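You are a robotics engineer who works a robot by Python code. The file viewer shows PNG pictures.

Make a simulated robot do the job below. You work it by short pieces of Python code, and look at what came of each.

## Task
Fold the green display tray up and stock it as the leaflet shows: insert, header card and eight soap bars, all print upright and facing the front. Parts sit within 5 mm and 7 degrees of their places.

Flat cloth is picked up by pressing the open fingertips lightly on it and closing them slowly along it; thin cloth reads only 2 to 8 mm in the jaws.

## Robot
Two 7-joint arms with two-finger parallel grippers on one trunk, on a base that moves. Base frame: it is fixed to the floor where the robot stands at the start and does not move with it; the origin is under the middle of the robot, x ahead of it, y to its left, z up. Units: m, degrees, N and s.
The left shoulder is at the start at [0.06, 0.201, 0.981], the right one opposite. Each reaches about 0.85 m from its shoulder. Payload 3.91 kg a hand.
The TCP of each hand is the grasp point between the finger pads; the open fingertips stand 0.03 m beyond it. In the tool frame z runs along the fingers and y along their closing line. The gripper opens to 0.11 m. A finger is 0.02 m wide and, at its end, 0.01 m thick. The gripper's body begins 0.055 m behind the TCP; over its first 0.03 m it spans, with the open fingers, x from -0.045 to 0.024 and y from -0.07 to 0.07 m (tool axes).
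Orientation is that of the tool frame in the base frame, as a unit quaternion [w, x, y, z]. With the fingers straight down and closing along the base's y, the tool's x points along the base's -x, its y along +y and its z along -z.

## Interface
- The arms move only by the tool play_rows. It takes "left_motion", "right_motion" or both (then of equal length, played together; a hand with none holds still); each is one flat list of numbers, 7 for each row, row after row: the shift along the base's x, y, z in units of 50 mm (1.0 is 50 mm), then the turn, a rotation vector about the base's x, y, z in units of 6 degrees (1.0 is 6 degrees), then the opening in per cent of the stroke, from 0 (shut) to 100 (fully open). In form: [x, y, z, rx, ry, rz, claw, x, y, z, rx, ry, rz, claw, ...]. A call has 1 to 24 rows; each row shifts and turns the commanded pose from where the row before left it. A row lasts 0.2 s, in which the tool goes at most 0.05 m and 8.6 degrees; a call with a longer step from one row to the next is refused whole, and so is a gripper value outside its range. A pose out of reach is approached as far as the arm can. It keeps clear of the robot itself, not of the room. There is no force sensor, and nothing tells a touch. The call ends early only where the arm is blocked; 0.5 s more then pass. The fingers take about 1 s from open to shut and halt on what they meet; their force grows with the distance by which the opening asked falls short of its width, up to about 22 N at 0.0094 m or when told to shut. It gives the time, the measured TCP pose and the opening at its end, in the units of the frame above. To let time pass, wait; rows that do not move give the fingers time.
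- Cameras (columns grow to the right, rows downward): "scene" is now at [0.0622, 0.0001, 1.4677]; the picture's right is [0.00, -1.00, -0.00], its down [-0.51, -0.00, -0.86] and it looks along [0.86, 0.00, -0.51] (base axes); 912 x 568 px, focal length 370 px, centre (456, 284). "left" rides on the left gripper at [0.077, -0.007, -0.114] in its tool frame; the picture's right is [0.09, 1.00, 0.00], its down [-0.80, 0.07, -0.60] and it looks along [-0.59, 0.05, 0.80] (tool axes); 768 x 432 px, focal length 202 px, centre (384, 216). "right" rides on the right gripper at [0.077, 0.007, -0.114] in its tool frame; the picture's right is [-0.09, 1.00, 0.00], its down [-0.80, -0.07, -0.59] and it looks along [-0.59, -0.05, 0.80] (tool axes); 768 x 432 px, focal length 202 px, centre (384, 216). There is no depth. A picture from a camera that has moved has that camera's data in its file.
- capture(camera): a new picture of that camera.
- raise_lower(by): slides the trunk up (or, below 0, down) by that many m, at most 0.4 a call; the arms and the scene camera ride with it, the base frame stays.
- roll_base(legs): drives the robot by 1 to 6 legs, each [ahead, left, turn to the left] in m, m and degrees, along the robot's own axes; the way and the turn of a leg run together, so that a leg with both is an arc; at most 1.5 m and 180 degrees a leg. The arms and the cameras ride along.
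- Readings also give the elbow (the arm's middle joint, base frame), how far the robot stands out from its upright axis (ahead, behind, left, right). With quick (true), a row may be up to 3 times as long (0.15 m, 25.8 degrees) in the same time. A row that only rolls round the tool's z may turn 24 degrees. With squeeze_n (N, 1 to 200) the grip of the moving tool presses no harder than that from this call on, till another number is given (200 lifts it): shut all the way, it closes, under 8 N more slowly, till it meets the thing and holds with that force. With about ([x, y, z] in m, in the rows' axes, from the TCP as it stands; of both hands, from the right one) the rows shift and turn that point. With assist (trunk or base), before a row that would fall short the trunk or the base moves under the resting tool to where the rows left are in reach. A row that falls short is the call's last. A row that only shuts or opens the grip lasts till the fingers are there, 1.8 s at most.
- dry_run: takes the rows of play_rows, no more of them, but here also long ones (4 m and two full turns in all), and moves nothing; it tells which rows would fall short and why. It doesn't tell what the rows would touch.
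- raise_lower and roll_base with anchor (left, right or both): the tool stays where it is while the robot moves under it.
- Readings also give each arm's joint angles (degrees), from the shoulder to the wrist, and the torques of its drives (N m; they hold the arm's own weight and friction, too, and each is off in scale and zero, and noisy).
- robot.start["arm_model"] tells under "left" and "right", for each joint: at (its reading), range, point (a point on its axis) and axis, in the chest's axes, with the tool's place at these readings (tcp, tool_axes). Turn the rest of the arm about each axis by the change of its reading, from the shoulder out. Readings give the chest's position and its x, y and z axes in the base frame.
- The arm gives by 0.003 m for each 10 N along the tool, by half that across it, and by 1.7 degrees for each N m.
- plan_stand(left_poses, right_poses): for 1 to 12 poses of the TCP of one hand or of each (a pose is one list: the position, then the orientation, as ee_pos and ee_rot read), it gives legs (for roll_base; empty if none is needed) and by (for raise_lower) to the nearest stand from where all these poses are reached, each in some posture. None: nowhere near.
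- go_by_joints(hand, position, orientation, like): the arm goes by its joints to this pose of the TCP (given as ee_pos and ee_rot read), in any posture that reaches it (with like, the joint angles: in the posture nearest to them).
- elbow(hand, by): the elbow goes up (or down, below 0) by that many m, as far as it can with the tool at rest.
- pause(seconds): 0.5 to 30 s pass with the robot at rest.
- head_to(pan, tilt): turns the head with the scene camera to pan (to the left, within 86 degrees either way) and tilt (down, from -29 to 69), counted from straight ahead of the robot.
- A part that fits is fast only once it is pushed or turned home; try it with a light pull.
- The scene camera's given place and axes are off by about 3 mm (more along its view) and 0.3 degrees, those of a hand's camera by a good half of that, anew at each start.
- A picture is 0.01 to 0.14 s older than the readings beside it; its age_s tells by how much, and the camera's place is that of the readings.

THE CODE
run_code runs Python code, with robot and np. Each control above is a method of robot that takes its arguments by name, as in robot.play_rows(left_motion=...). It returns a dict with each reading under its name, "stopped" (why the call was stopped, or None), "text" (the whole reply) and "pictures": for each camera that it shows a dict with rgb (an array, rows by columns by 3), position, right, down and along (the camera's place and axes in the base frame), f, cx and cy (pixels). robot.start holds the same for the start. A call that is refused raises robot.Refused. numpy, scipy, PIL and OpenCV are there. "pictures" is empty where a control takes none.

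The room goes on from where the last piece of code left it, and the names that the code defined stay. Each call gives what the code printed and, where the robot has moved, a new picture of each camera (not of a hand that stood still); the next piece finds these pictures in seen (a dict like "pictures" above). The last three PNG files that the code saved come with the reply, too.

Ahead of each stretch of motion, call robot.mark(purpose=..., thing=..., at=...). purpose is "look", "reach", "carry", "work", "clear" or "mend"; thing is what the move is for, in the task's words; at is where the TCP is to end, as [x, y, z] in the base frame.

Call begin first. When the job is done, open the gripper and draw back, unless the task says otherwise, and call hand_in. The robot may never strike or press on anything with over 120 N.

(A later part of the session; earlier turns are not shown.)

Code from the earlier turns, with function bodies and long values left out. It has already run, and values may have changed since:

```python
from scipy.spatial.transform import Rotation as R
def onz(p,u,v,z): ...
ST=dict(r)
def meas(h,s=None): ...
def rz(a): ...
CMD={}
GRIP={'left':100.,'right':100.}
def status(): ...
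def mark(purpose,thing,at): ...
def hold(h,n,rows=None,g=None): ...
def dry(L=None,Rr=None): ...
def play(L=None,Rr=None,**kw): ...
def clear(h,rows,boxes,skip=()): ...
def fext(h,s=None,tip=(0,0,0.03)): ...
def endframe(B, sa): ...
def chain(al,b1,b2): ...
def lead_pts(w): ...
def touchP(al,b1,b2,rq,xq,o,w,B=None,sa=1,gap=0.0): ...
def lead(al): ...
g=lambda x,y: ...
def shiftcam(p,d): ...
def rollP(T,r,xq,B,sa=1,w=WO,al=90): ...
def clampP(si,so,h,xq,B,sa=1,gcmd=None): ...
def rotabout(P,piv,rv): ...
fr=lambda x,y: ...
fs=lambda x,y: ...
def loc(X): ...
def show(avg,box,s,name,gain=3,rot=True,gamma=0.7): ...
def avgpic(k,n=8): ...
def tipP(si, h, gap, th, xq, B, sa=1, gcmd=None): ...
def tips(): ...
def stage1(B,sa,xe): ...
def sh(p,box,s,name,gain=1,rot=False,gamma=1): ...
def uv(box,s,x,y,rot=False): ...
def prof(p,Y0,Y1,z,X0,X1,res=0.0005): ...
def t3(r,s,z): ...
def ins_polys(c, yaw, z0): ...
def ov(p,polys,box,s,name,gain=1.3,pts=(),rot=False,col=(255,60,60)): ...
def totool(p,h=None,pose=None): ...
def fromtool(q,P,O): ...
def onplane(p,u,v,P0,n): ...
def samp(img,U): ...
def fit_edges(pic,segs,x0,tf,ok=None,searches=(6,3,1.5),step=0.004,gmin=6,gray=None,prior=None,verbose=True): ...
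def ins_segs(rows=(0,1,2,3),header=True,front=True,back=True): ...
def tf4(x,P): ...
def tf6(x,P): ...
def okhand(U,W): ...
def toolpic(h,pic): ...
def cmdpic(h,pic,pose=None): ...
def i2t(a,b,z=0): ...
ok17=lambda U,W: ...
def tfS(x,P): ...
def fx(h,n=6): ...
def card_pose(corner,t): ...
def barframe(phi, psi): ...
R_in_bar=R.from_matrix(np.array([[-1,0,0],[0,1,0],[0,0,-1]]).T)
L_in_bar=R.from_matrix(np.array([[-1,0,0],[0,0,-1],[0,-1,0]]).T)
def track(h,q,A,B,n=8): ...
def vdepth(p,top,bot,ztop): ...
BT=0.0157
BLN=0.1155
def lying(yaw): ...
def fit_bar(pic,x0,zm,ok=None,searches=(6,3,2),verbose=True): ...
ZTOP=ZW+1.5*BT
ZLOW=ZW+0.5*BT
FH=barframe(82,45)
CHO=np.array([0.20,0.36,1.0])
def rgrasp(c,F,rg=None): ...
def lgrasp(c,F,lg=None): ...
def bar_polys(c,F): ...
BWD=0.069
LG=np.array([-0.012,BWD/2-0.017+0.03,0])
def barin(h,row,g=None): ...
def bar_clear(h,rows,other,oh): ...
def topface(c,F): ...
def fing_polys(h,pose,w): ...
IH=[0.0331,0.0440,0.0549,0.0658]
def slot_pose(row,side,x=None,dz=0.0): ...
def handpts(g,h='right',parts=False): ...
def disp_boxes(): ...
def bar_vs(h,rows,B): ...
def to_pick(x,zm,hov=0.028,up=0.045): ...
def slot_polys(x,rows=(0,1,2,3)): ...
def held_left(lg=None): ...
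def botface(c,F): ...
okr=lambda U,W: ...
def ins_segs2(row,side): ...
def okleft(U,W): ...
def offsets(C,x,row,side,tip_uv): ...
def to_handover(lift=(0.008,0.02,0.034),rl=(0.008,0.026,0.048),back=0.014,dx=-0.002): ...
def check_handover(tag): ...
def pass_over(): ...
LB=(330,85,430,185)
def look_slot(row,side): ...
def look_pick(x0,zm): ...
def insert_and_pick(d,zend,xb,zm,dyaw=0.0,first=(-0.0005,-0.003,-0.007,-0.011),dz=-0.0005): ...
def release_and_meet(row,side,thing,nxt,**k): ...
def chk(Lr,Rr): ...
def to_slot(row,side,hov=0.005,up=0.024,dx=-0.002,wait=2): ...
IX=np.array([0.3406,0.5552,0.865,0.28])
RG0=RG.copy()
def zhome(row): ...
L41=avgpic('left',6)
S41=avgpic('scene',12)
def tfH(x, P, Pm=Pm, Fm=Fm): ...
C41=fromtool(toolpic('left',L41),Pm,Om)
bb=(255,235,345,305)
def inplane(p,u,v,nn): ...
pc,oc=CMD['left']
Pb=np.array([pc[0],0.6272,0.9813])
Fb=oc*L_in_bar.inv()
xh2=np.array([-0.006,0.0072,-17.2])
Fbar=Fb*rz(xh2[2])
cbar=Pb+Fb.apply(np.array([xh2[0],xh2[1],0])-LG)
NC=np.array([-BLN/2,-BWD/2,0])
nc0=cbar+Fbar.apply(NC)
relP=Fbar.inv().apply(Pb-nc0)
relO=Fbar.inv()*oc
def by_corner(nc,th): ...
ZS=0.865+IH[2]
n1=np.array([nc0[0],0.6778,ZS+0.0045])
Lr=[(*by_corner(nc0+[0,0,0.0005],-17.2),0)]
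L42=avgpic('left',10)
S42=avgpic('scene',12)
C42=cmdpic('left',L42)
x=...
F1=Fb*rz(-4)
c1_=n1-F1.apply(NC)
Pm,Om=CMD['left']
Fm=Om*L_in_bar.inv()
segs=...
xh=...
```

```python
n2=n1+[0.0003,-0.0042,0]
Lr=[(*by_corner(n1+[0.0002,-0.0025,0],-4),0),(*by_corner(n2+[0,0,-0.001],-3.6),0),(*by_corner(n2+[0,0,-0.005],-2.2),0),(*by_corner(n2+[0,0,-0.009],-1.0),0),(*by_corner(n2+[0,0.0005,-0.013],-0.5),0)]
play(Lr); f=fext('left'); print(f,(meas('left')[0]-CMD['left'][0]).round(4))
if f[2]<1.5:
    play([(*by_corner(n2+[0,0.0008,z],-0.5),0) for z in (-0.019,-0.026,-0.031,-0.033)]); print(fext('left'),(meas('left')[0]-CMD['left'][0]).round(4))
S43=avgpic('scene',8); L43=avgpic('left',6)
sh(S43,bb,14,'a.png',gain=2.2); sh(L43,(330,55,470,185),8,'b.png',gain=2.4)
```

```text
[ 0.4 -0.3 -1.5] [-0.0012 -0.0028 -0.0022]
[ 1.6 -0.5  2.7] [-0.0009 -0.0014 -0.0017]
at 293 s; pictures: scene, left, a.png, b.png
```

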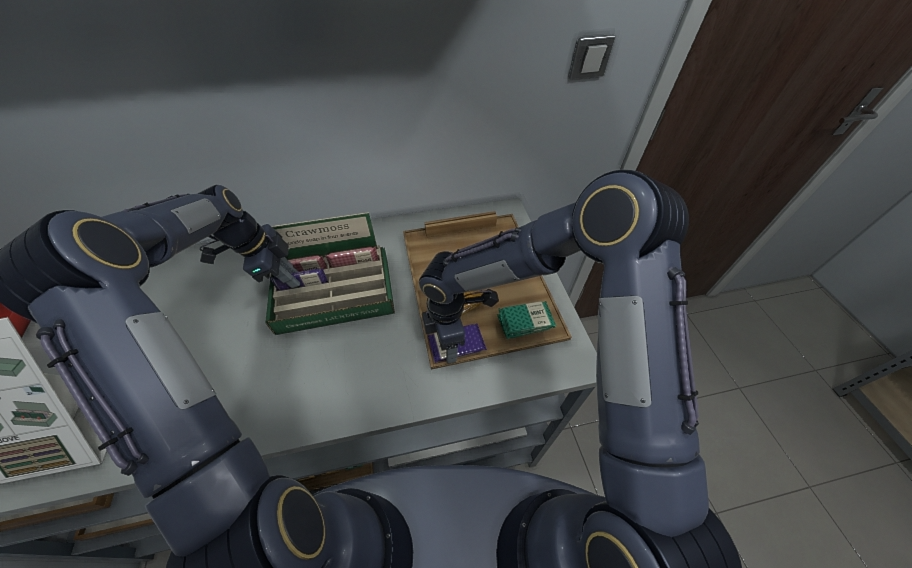

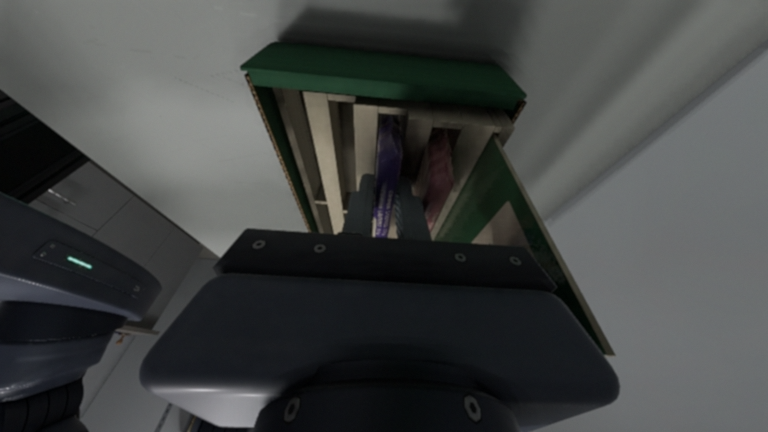

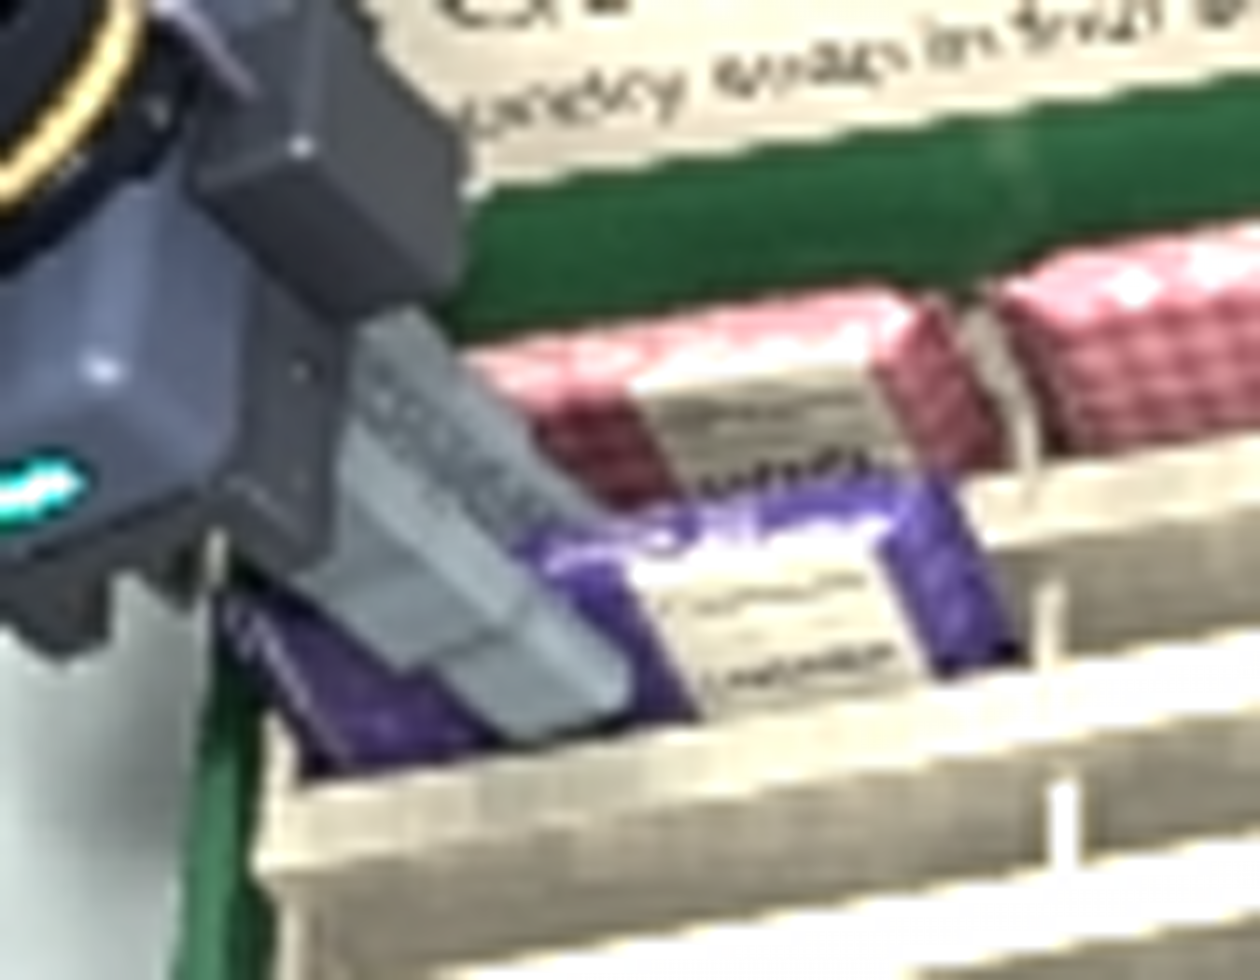

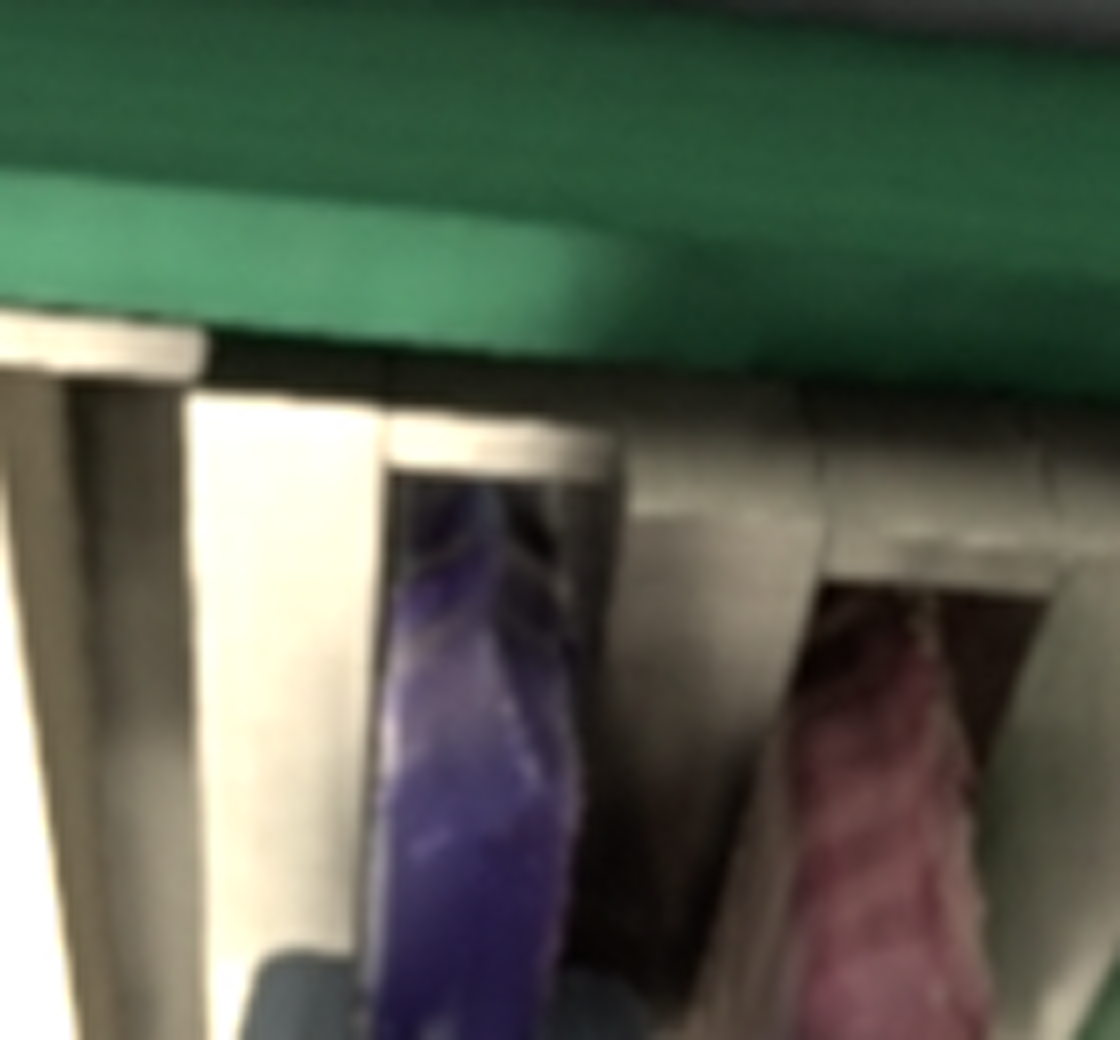

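```python
Lr,Rr=release_and_meet(2,1,'lavender soap bar','lavender soap bar',lift=(0.010,0.027,0.046),dx=0.0,back=0.008); dry(Lr,Rr)
play(Lr,Rr); status()
L44,S44=check_handover('')
print('mint',fit_bar(S44,[0.1618,0.1257,-1.1],ZTOP,searches=(2,1.5)).round(4))
sh(S44,(255,200,575,380),4.5,'b.png',gain=1.4)
```

```text
hand-hand (0.0141, 21, array([-0.01 , -0.028,  0.03 ]), array([0.01 , 0.014, 0.002]))
bar-hand mm [306, 305, 305, 292, 266, 242, 219, 193, 163, 134, 105, 80, 59, 46, 39, 31, 25, 21, 12, 9, 9, 9] lowest [0.877, 0.895, 0.917, 0.916, 0.916, 0.917, 0.917, 0.919]
{('hdr', 'fing'): (0.0333, 0), ('bar3+1', 'fing'): (0.0072, 0), ('bar2+1', 'fing'): (0.0168, 0), ('hdr', 'body'): (0.0118, 0)}
bar vs {}
dry 22 rows: every row is in reach
left pos [0.193  0.392  1.0326] err mm [ 0.3 -2.3 -1.6] deg [-0.1  0.4  0.2] w 0.0353 q [8.7, 34.1, 4.8, 102.7, 31.4, 46.9, -23.5] tau [-4.08, -12.54, 3.25, -3.84, 0.5, 0.46, 0.01] elb [0.016 0.651 1.393]
right pos [0.2168 0.3346 1.0199] err mm [-1.6 -2.4 -0.3] deg [ 0.2 -0.2  0.1] w 0.0684 q [2.8, 53.6, 26.0, 87.0, 6.8, 39.6, 4.0] tau [-5.69, -15.35, 5.2, -4.35, 0.65, 0.03, 0.05] elb [-0.031  0.039  1.322]
stand [ -0.2952   0.3851 -11.7   ] chest z 1.1403 t 298.8
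n 78 rms px 0.3 per seg {0: 0.17, 1: 0.18, 2: 0.49, 3: 0.36}
mint [ 0.1618  0.1256 -1.0642]
at 299 s; pictures: scene, right, left, a.png, b.png
```

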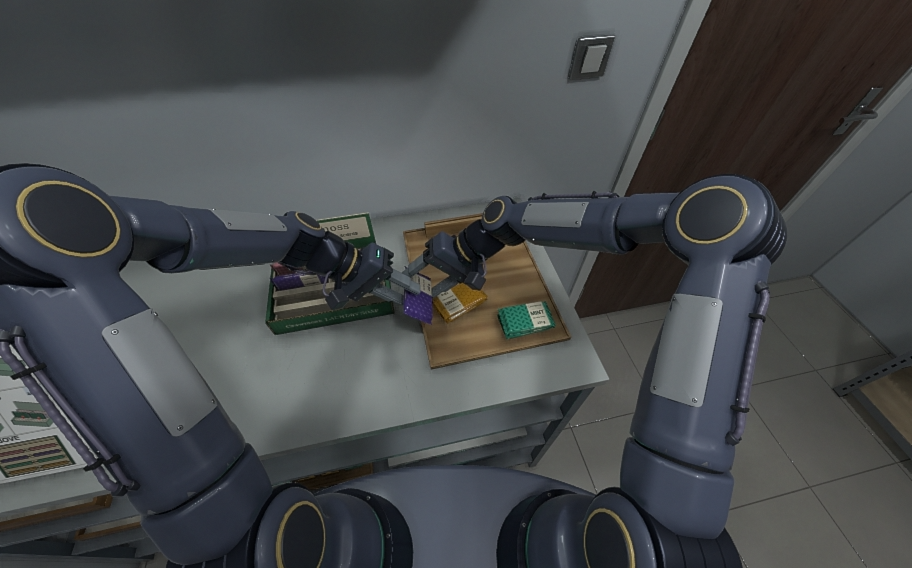

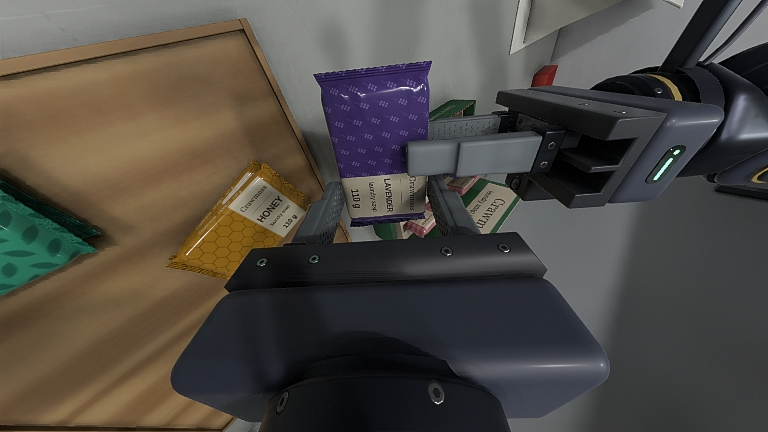

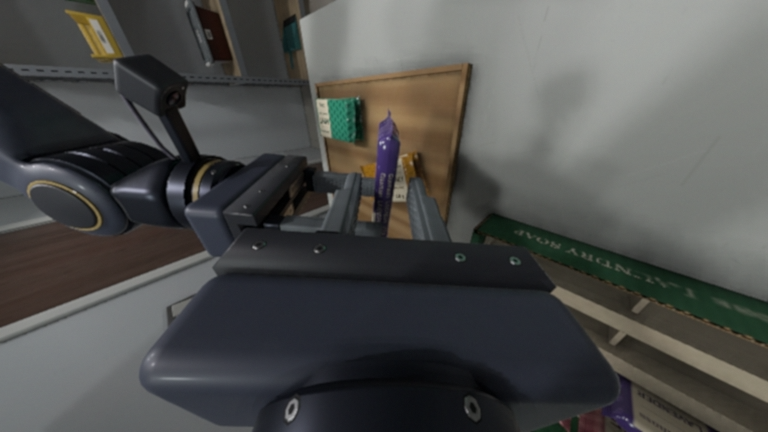

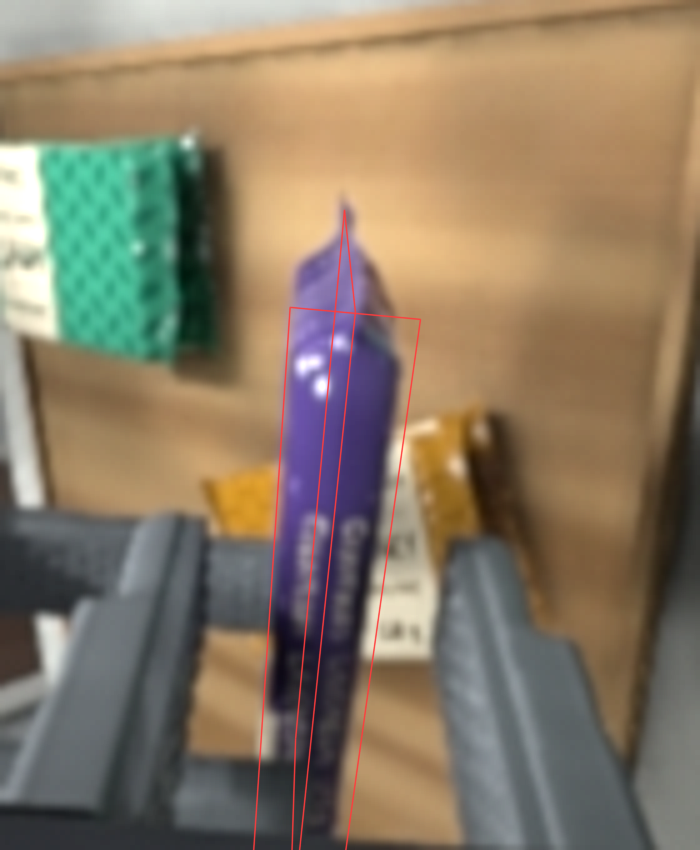

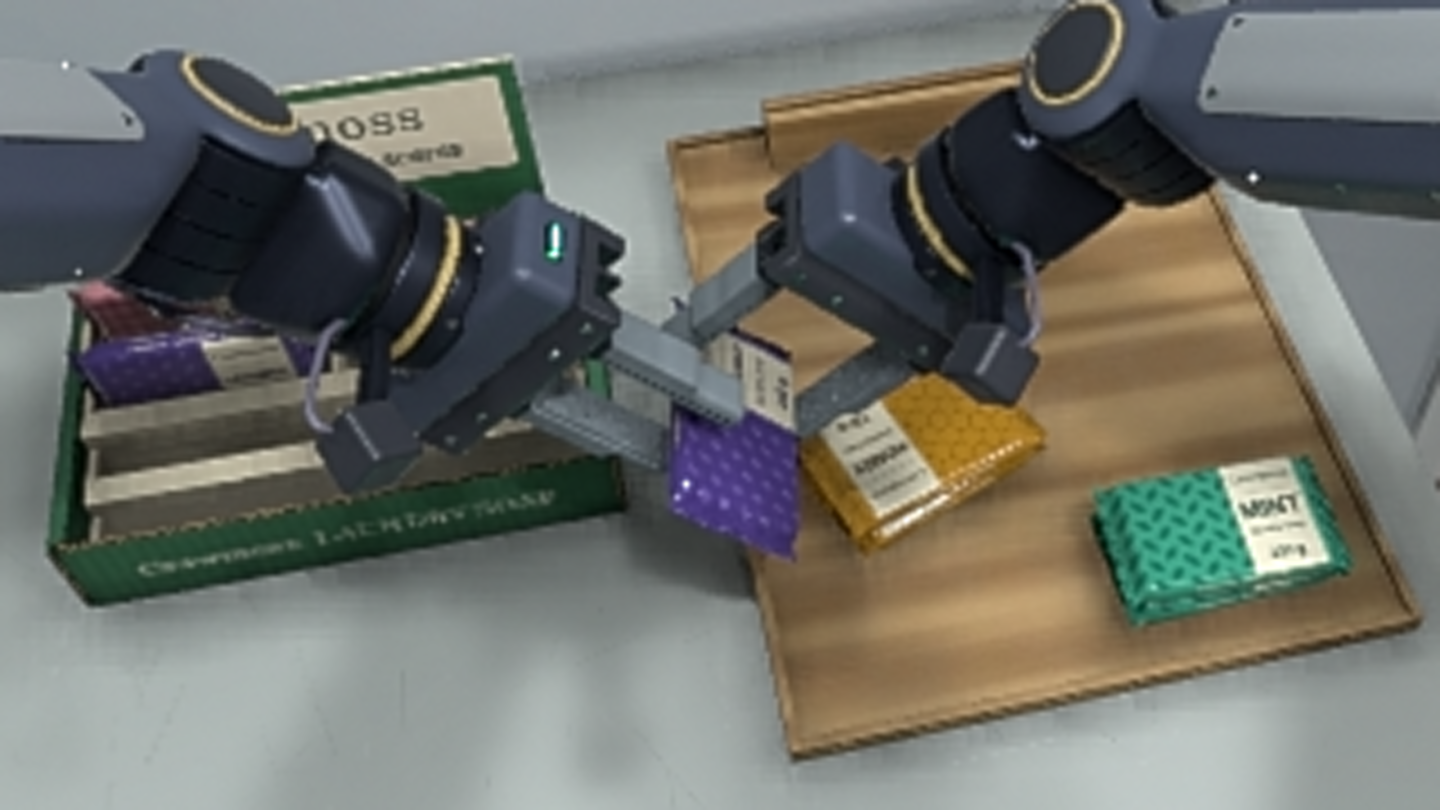

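```python
import inspect
for n in ['RG','RG0','LG','IH','ID_','IL','IX','CHO','NH','UH','BWD','XB','ZTOP','ZLOW','GL','GO','LB','FILLED']:
    print(n,globals().get(n))
print(FH.as_matrix().round(3)); print(L_in_bar.as_matrix().round(3)); print(R_in_bar.as_matrix().round(3)); print(barframe(0,0).as_matrix().round(3))
status()
```

```text
RG [0.0215 0.     0.0285]
RG0 [0.015  0.     0.0237]
LG [-0.012   0.0475  0.    ]
IH [0.0331, 0.044, 0.0549, 0.0658]
ID_ 0.1563
IL 0.1245
IX [0.3406 0.5552 0.865  0.28  ]
CHO [0.2  0.36 1.  ]
NH [-0.0984 -0.7002  0.7071]
UH [0.0984 0.7002 0.7071]
BWD 0.069
XB [  0.1423   0.2946 182.7855]
ZTOP 0.89255
ZLOW 0.87685
GL 19.5
GO 72
LB (330, 85, 430, 185)
FILLED [(3, 1), (3, -1), (2, 1)]
[[ 0.99   0.098 -0.098]
 [-0.139  0.7   -0.7  ]
 [ 0.     0.707  0.707]]
[[-1.  0.  0.]
 [ 0.  0. -1.]
 [-0. -1.  0.]]
[[-1.  0.  0.]
 [ 0.  1.  0.]
 [ 0.  0. -1.]]
[[ 0.  0. -1.]
 [-1.  0.  0.]
 [ 0.  1.  0.]]
left pos [0.193  0.392  1.0326] err mm [ 0.3 -2.3 -1.6] deg [-0.1  0.4  0.2] w 0.0353 q [8.7, 34.1, 4.8, 102.7, 31.4, 46.9, -23.5] tau [-4.08, -12.54, 3.25, -3.84, 0.5, 0.46, 0.01] elb [0.016 0.651 1.393]
right pos [0.2168 0.3346 1.0199] err mm [-1.6 -2.4 -0.3] deg [ 0.2 -0.2  0.1] w 0.0684 q [2.8, 53.6, 26.0, 87.0, 6.8, 39.6, 4.0] tau [-5.69, -15.35, 5.2, -4.35, 0.65, 0.03, 0.05] elb [-0.031  0.039  1.322]
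stand [ -0.2952   0.3851 -11.7   ] chest z 1.1403 t 298.8
at 299 s; pictures: none, as the robot has not moved
```

```python
def insert_and_pick(d,zend,xb,zm,dyaw=0.0,dz=-0.0005,tilt=-3.5):
    c,F=held_left(); p,o=CMD['left']; F=rz(dyaw)*F; o=rz(dyaw)*o; p=p+[d[0],d[1],0]; c=p-F.apply(LG)
    k_=np.array([BLN/2,-BWD/2,0]); fc=c+F.apply(k_)
    def ps(sh,th):
        F2=F*rz(th); P,O=lgrasp(fc+sh-F2.apply(k_),F2); return (P,O,0)
    Lr=[ps([0,0.002,-0.002],tilt*0.6),ps([0,0.002,-0.0075],tilt),ps([0,-0.0012,-0.008],tilt),ps([0,-0.0015,-0.0085],tilt*0.5),ps([0,-0.001,-0.011],0)]; Rr=None
    if xb is not None:
        yaw=xb[2]; Fr=lying(yaw); cr=np.array([xb[0],xb[1],zm+dz])+Fr.apply([-0.0006,-0.0005,0]); P,O=rgrasp(cr,Fr); h=CMD['right'][0][2]-P[2]
        Rr=[(P+[0,0,h*k],O,GRIP['right']) for k in (0.85,0.55,0.25,0.05,0.0)]
    play(Lr,Rr); f=fext('left'); e=meas('left')[0]-CMD['left'][0]; print('left',f,e.round(4),'right',fext('right'))
    if f[2]>2: print('BLOCKED'); return False
    z0=CMD['left'][0][2]; n=max(3,int(np.ceil((z0-zend)/0.007)))
    ks=np.r_[np.arange(1,n)/(n-0.6),1]
    play([(np.array([p[0],p[1],z0+(zend-z0)*k]),o,0) for k in ks],hold('right',len(ks),g=0) if xb is not None else None)
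    print('left',fext('left'),(meas('left')[0]-CMD['left'][0]).round(4),'z',CMD['left'][0][2].round(4),'right grip',ST['right_grip_width']); return True

mark('carry','second lavender bar',lgrasp(*slot_pose(2,-1,dz=0.005))[0])
pass_over()
RG=RG0.copy(); HR=rgrasp(CHO,FH)
XB=np.array([0.1658,0.1252,-1.0])
Lr=to_slot(2,-1); Rr=to_pick(XB,ZTOP); chk(Lr,Rr)
```

```text
left 0.0153 right 0.0792
16 16
dry 16 rows: every row is in reach
hand-hand (0.0135, 0, array([-0.01 , -0.007,  0.002]), array([0.01 , 0.045, 0.03 ]))
bar-hand mm [5, 21, 25, 35, 49, 64, 82, 102, 127, 155, 186, 219, 241, 249, 266, 274] lowest [0.971, 0.971, 0.968, 0.963, 0.959, 0.955, 0.952, 0.949]
{('bar3-1', 'fing'): (0.0158, 15), ('hdr', 'body'): (0.0183, 15)}
bar vs {'wall': (0.0084, 15), 'st0': (0.0273, 15), 'st1': (0.0164, 15), 'st2': (0.0055, 15), 'st3': (0.0012, 15), 'bar3+1': (0.0172, 15), 'bar3-1': (0.0165, 15), 'bar2+1': (0.0048, 15)}
right lowest [0.946, 0.943, 0.94, 0.931, 0.914]
at 301 s; pictures: scene, right, left
```

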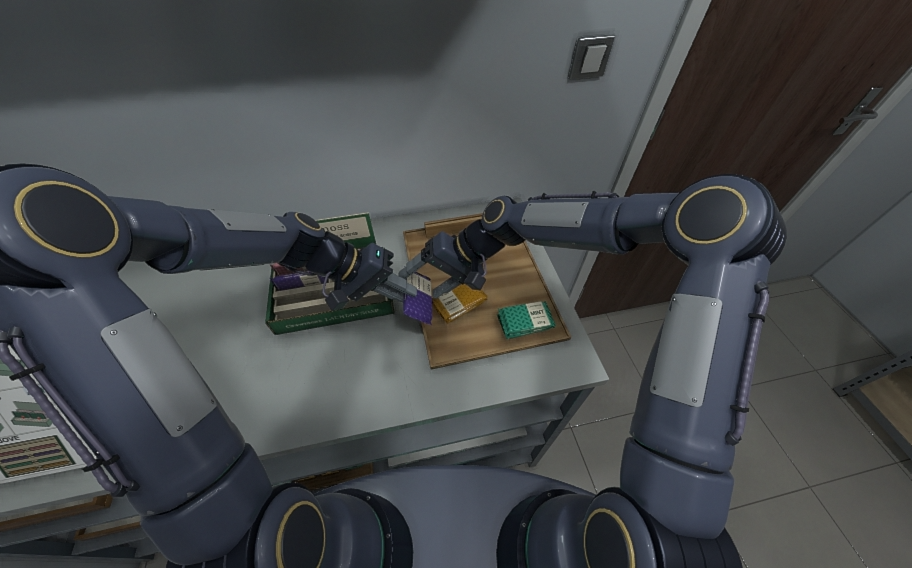

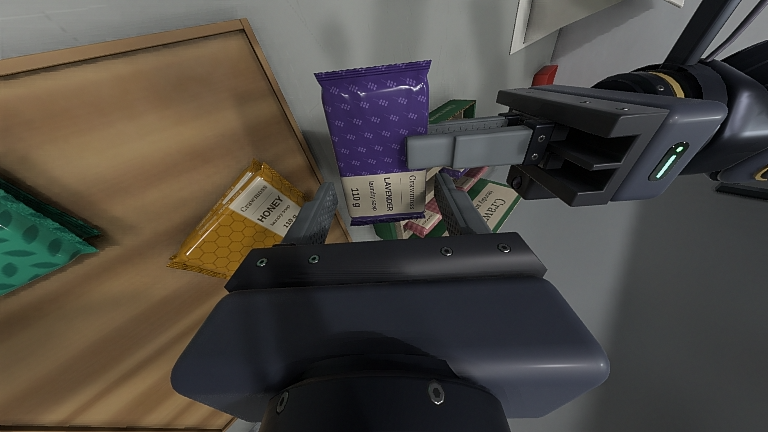

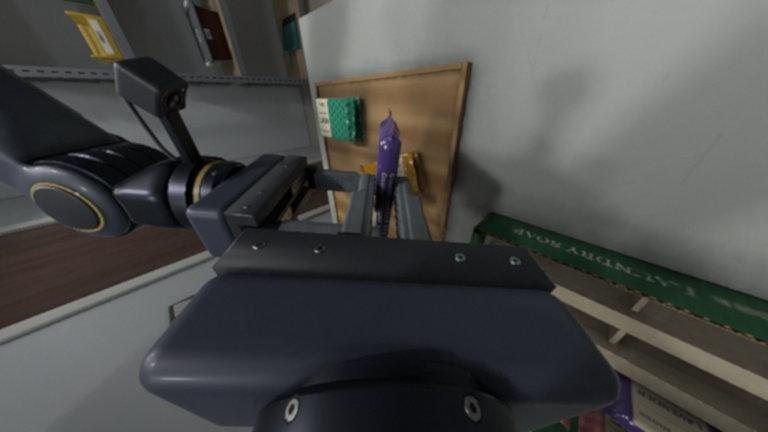

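```python
mark('carry','second lavender bar',Lr[-1][0]); play(Lr,Rr)
C,x=look_slot(2,-1); Cr,xb=look_pick(XB,ZTOP); print(fext('left'),(meas('left')[0]-CMD['left'][0]).round(4))
```

```text
n 165 rms px 0.26 per seg {1: 0.3, 2: 0.18, 3: 0.22, 4: 0.33, 5: 0.23, 7: 0.14, 8: 0.26, 9: 0.02}
insert [0.3393 0.5544 0.8679 0.1558]
n 74 rms px 0.79 per seg {0: -0.3, 1: -0.48, 2: -0.08, 3: -1.92}
bar [ 0.1659  0.1257 -0.6618] was [ 0.1658  0.1252 -1.    ]
[ 0.4  0.  -1. ] [-0.0012 -0.0015 -0.0022]
at 304 s; pictures: scene, right, left, b.png, a.png
```

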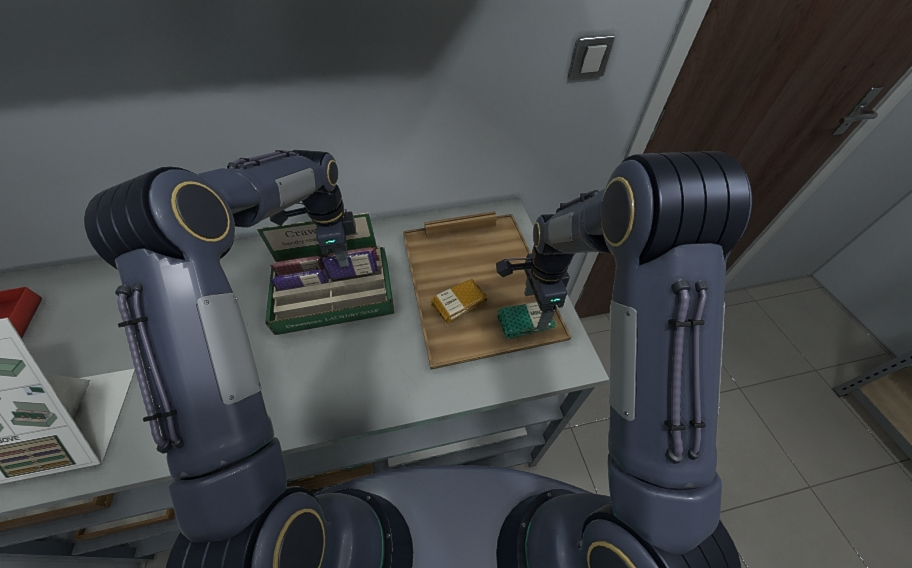

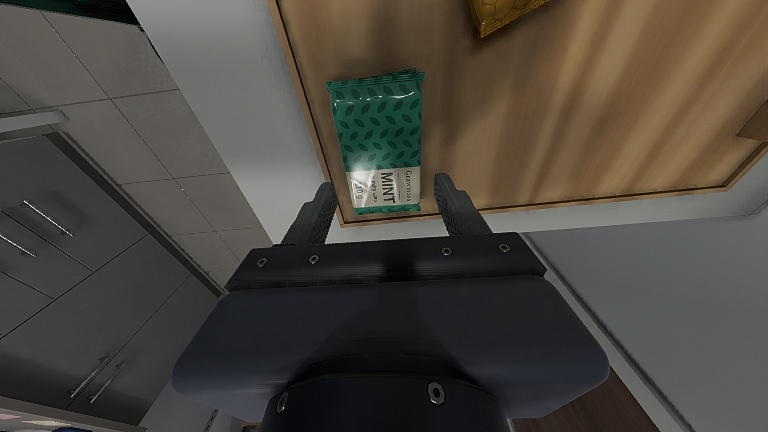

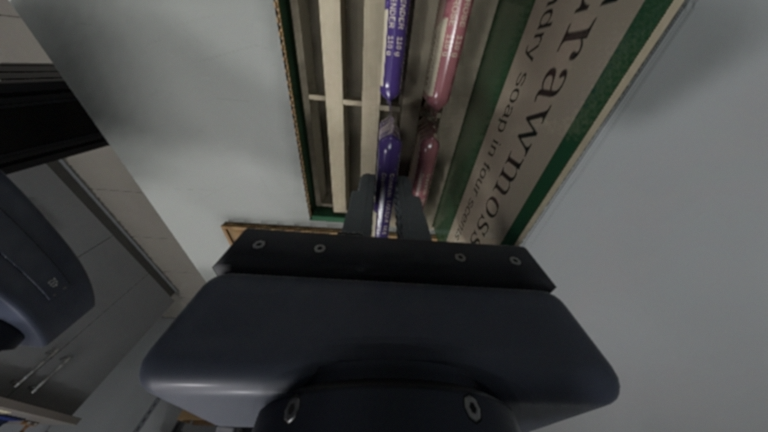

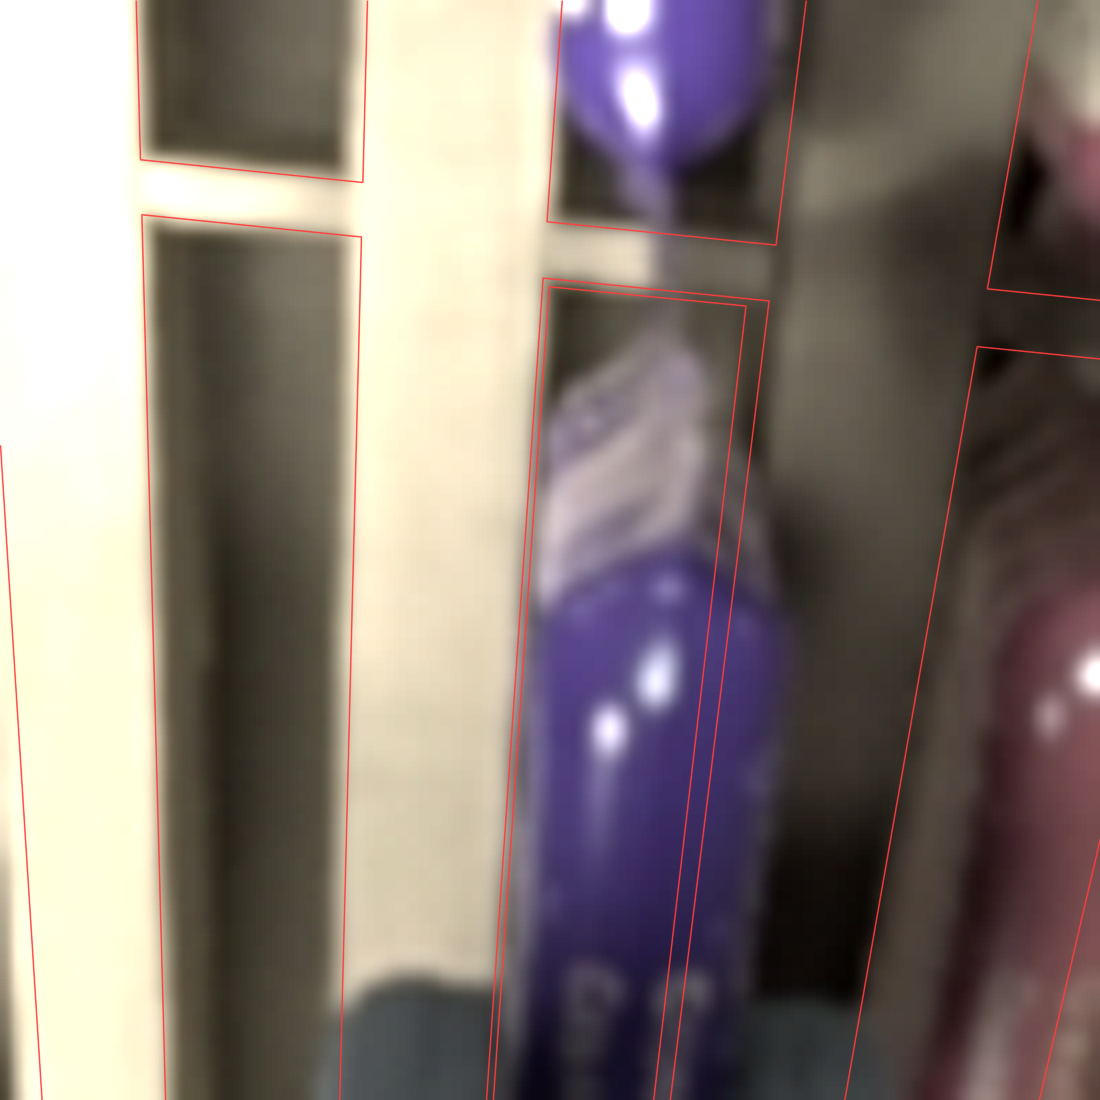

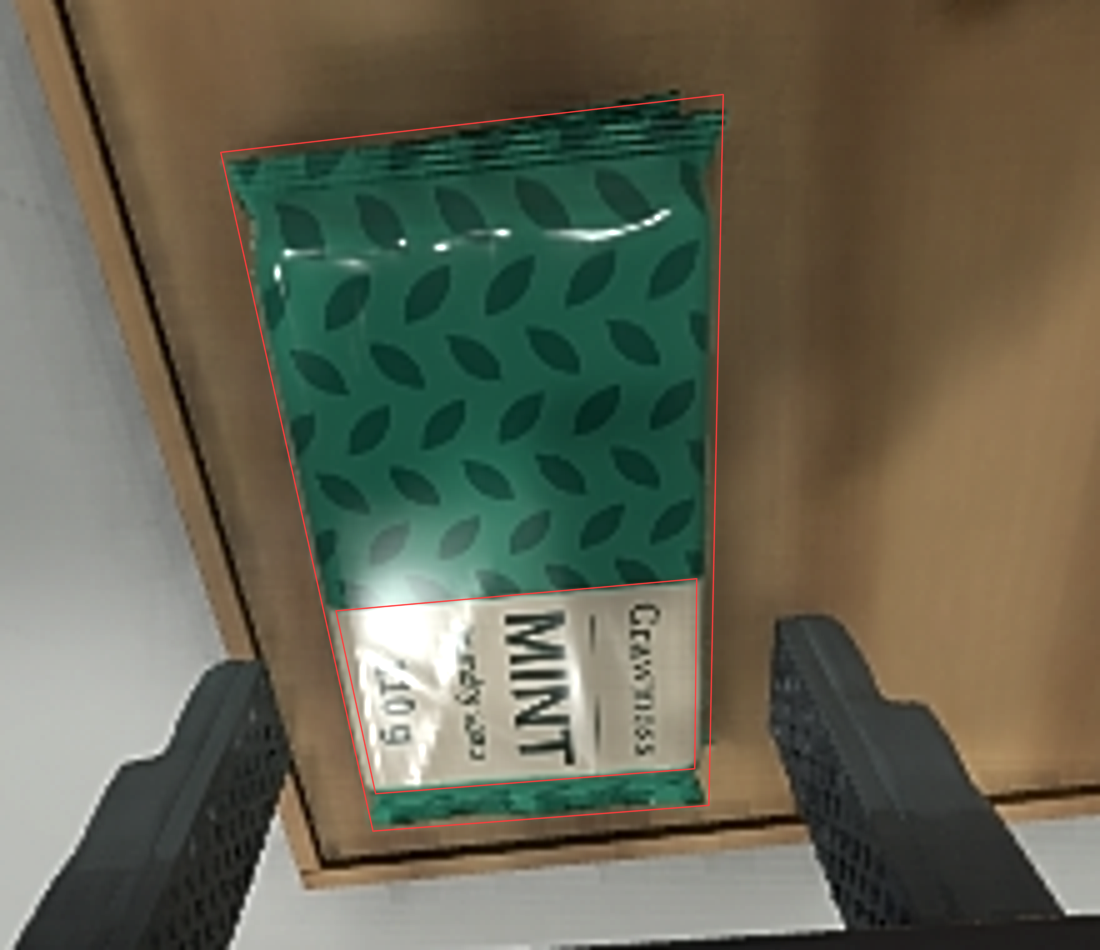

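```python
sh(C,(375,95,405,130),30,'b.png',gain=3)
for t in [(655,290),(655,310),(655,270)]:
    d=offsets(C,x,2,-1,uv(LB,11,*t))
```

```text
tip [0.3431 0.5528 0.9256] in bar [-0.0584 -0.0338 -0.0005] slot end [0.3433 0.5524 0.9228] end-tip [ 0.0002 -0.0004 -0.0028] hand yaw 0.28 insert yaw 0.16
tip [0.3432 0.5514 0.9256] in bar [-0.0569 -0.0338 -0.0006] slot end [0.3433 0.5524 0.9228] end-tip [ 0.0001  0.001  -0.0028] hand yaw 0.28 insert yaw 0.16
tip [0.3429 0.5542 0.9256] in bar [-0.0598 -0.0338 -0.0003] slot end [0.3433 0.5524 0.9228] end-tip [ 0.0004 -0.0018 -0.0028] hand yaw 0.28 insert yaw 0.16
at 304 s; pictures: b.png
```

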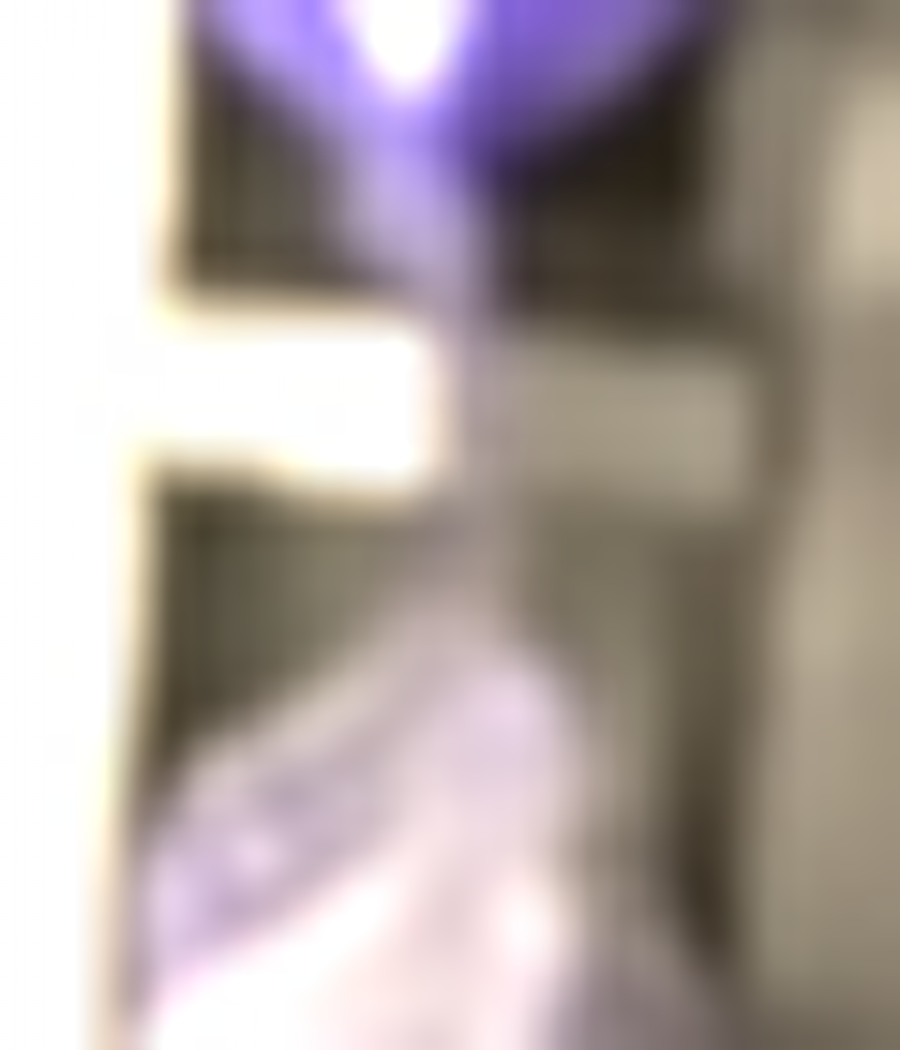

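```python
def insert_and_pick(d,zend,xb,zm,dyaw=0.0,dz=-0.0005,tilt=-3.5,gap=0.003):
    c,F=held_left(); p,o=CMD['left']; F=rz(dyaw)*F; o=rz(dyaw)*o; p=p+[d[0],d[1],0]; c=p-F.apply(LG)
    k_=np.array([BLN/2,-BWD/2,0]); fc=c+F.apply(k_)-[0,0,gap]
    def ps(sh,th):
        F2=F*rz(th); P,O=lgrasp(fc+sh-F2.apply(k_),F2); return (P,O,0)
    Lr=[ps([0,0.002,0.0015],tilt*0.6),ps([0,0.002,-0.003],tilt),ps([0,-0.0012,-0.0035],tilt),ps([0,-0.0015,-0.004],tilt*0.5),ps([0,-0.001,-0.007],0)]; Rr=None
    if xb is not None:
        yaw=xb[2]; Fr=lying(yaw); cr=np.array([xb[0],xb[1],zm+dz])+Fr.apply([-0.0006,-0.0005,0]); P,O=rgrasp(cr,Fr); h=CMD['right'][0][2]-P[2]
        Rr=[(P+[0,0,h*k],O,GRIP['right']) for k in (0.85,0.55,0.25,0.05,0.0)]
    play(Lr,Rr); f=fext('left'); e=meas('left')[0]-CMD['left'][0]; print('left',f,e.round(4),'right',fext('right'))
    if f[2]>2: print('BLOCKED'); return False
    z0=CMD['left'][0][2]; n=max(3,int(np.ceil((z0-zend)/0.007)))
    ks=np.r_[np.arange(1,n)/(n-0.6),1]
    play([(np.array([p[0],p[1],z0+(zend-z0)*k]),o,0) for k in ks],hold('right',len(ks),g=0) if xb is not None else None)
    print('left',fext('left'),(meas('left')[0]-CMD['left'][0]).round(4),'z',CMD['left'][0][2].round(4),'right grip',ST['right_grip_width']); return True
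mark('carry','second lavender bar',np.r_[CMD['left'][0][:2],zhome(2)])
print(zhome(2),CMD['left'][0])
ok=insert_and_pick([0.0002,-0.002],zhome(2)+0.0015,xb,ZTOP,dyaw=-0.1,gap=0.0025)
```

```text
0.9723999999999999 [0.3428 0.5064 1.0069]
left [ 0.2 -0.2 -1.2] [-0.0001 -0.0013 -0.0032] right [ 0.   0.1 -0.8]
left [ 0.1 -2.7 -2.3] [ 0.0007 -0.0016 -0.0038] z 0.9739 right grip 0.0685
at 308 s; pictures: scene, right, left
```

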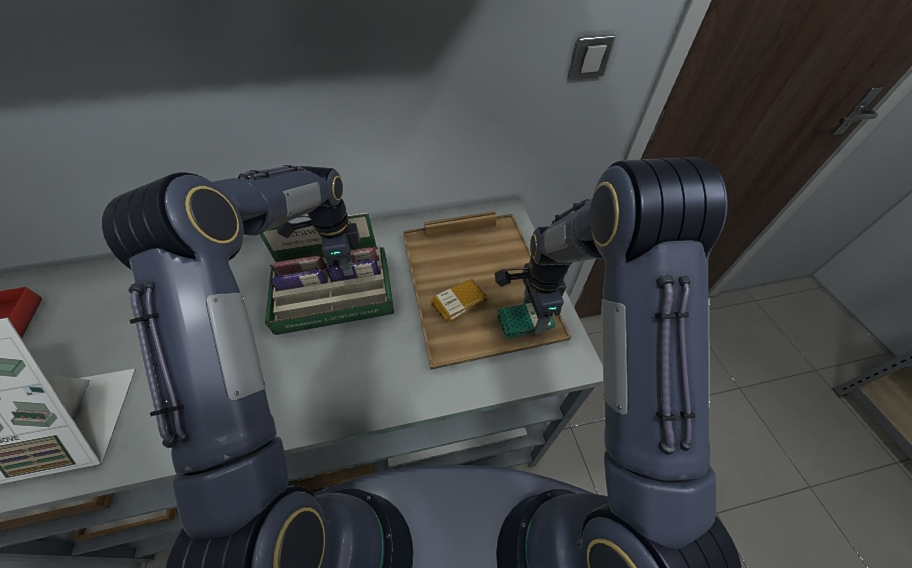

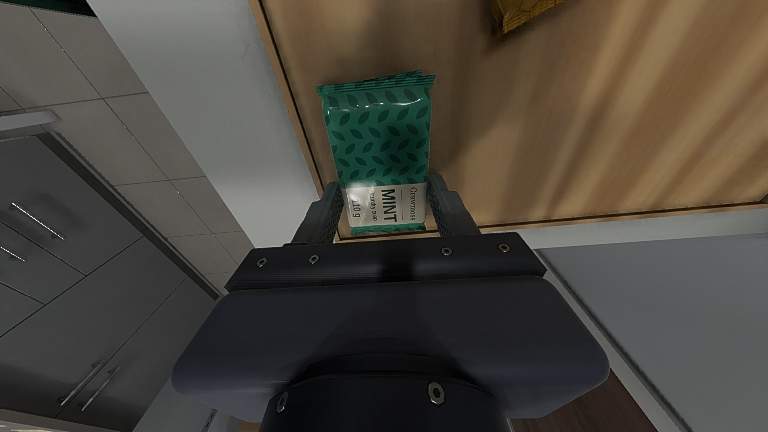

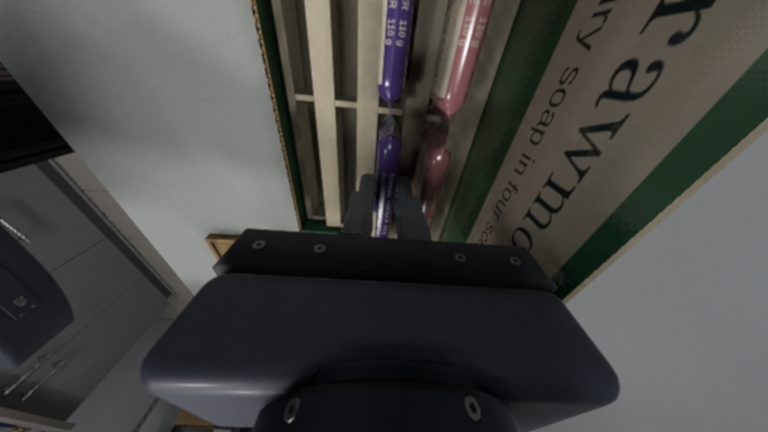

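```python
Lr,Rr=release_and_meet(2,-1,'second lavender bar','first mint bar'); print(len(Lr)); dry(Lr,Rr)
```

```text
hand-hand (0.008, 19, array([-0.01 , -0.023,  0.03 ]), array([0.01 , 0.014, 0.002]))
bar-hand mm [324, 321, 318, 300, 273, 244, 212, 182, 155, 130, 108, 86, 64, 44, 27, 21, 12, 9, 9, 9] lowest [0.892, 0.91, 0.932, 0.933, 0.933, 0.935, 0.936, 0.938]
{('hdr', 'fing'): (0.0345, 0), ('bar3-1', 'fing'): (0.0091, 0), ('bar2-1', 'fing'): (0.018, 0), ('hdr', 'body'): (0.02, 0)}
bar vs {}
20
dry 20 rows: every row is in reach
at 309 s; pictures: scene, left
```

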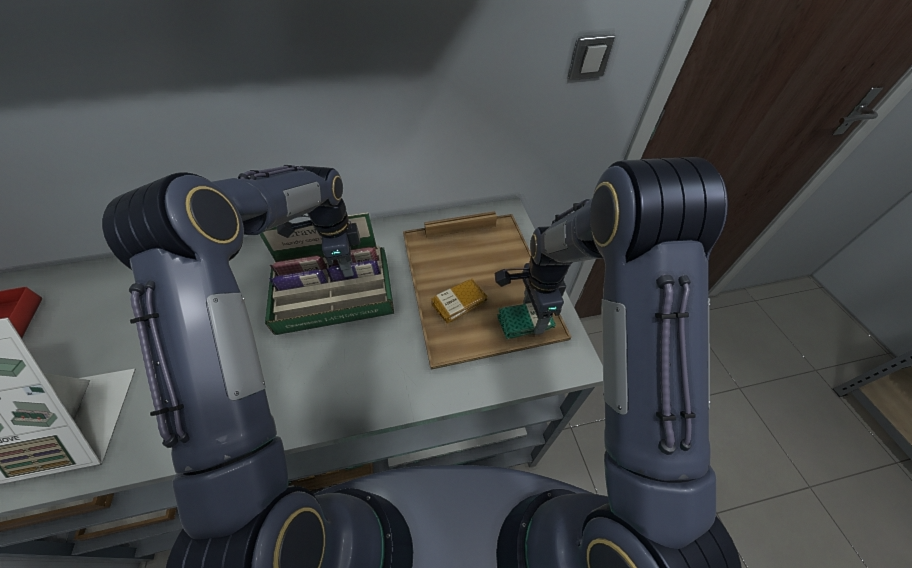

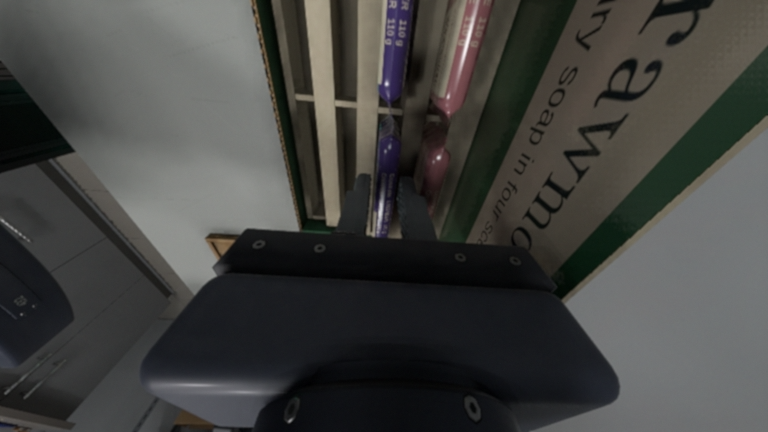

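```python
play(Lr,Rr); L,S=check_handover('')
xl=fit_bar(S,np.array([0.1618,0.1256,3.0]),ZLOW,searches=(4,3,2)); print(xl)
ov(S,bar_polys(np.array([xl[0],xl[1],ZLOW]),lying(xl[2])),(420,250,590,370),6,'b.png',gain=1.5); print(ST['right_grip_width'],ST['left_grip_width'])
```

```text
n 78 rms px 0.28 per seg {0: 0.18, 1: 0.19, 2: 0.39, 3: 0.31}
[0.1618 0.1257 2.8707]
0.0685 0.0354
at 314 s; pictures: scene, right, left, a.png, b.png
```

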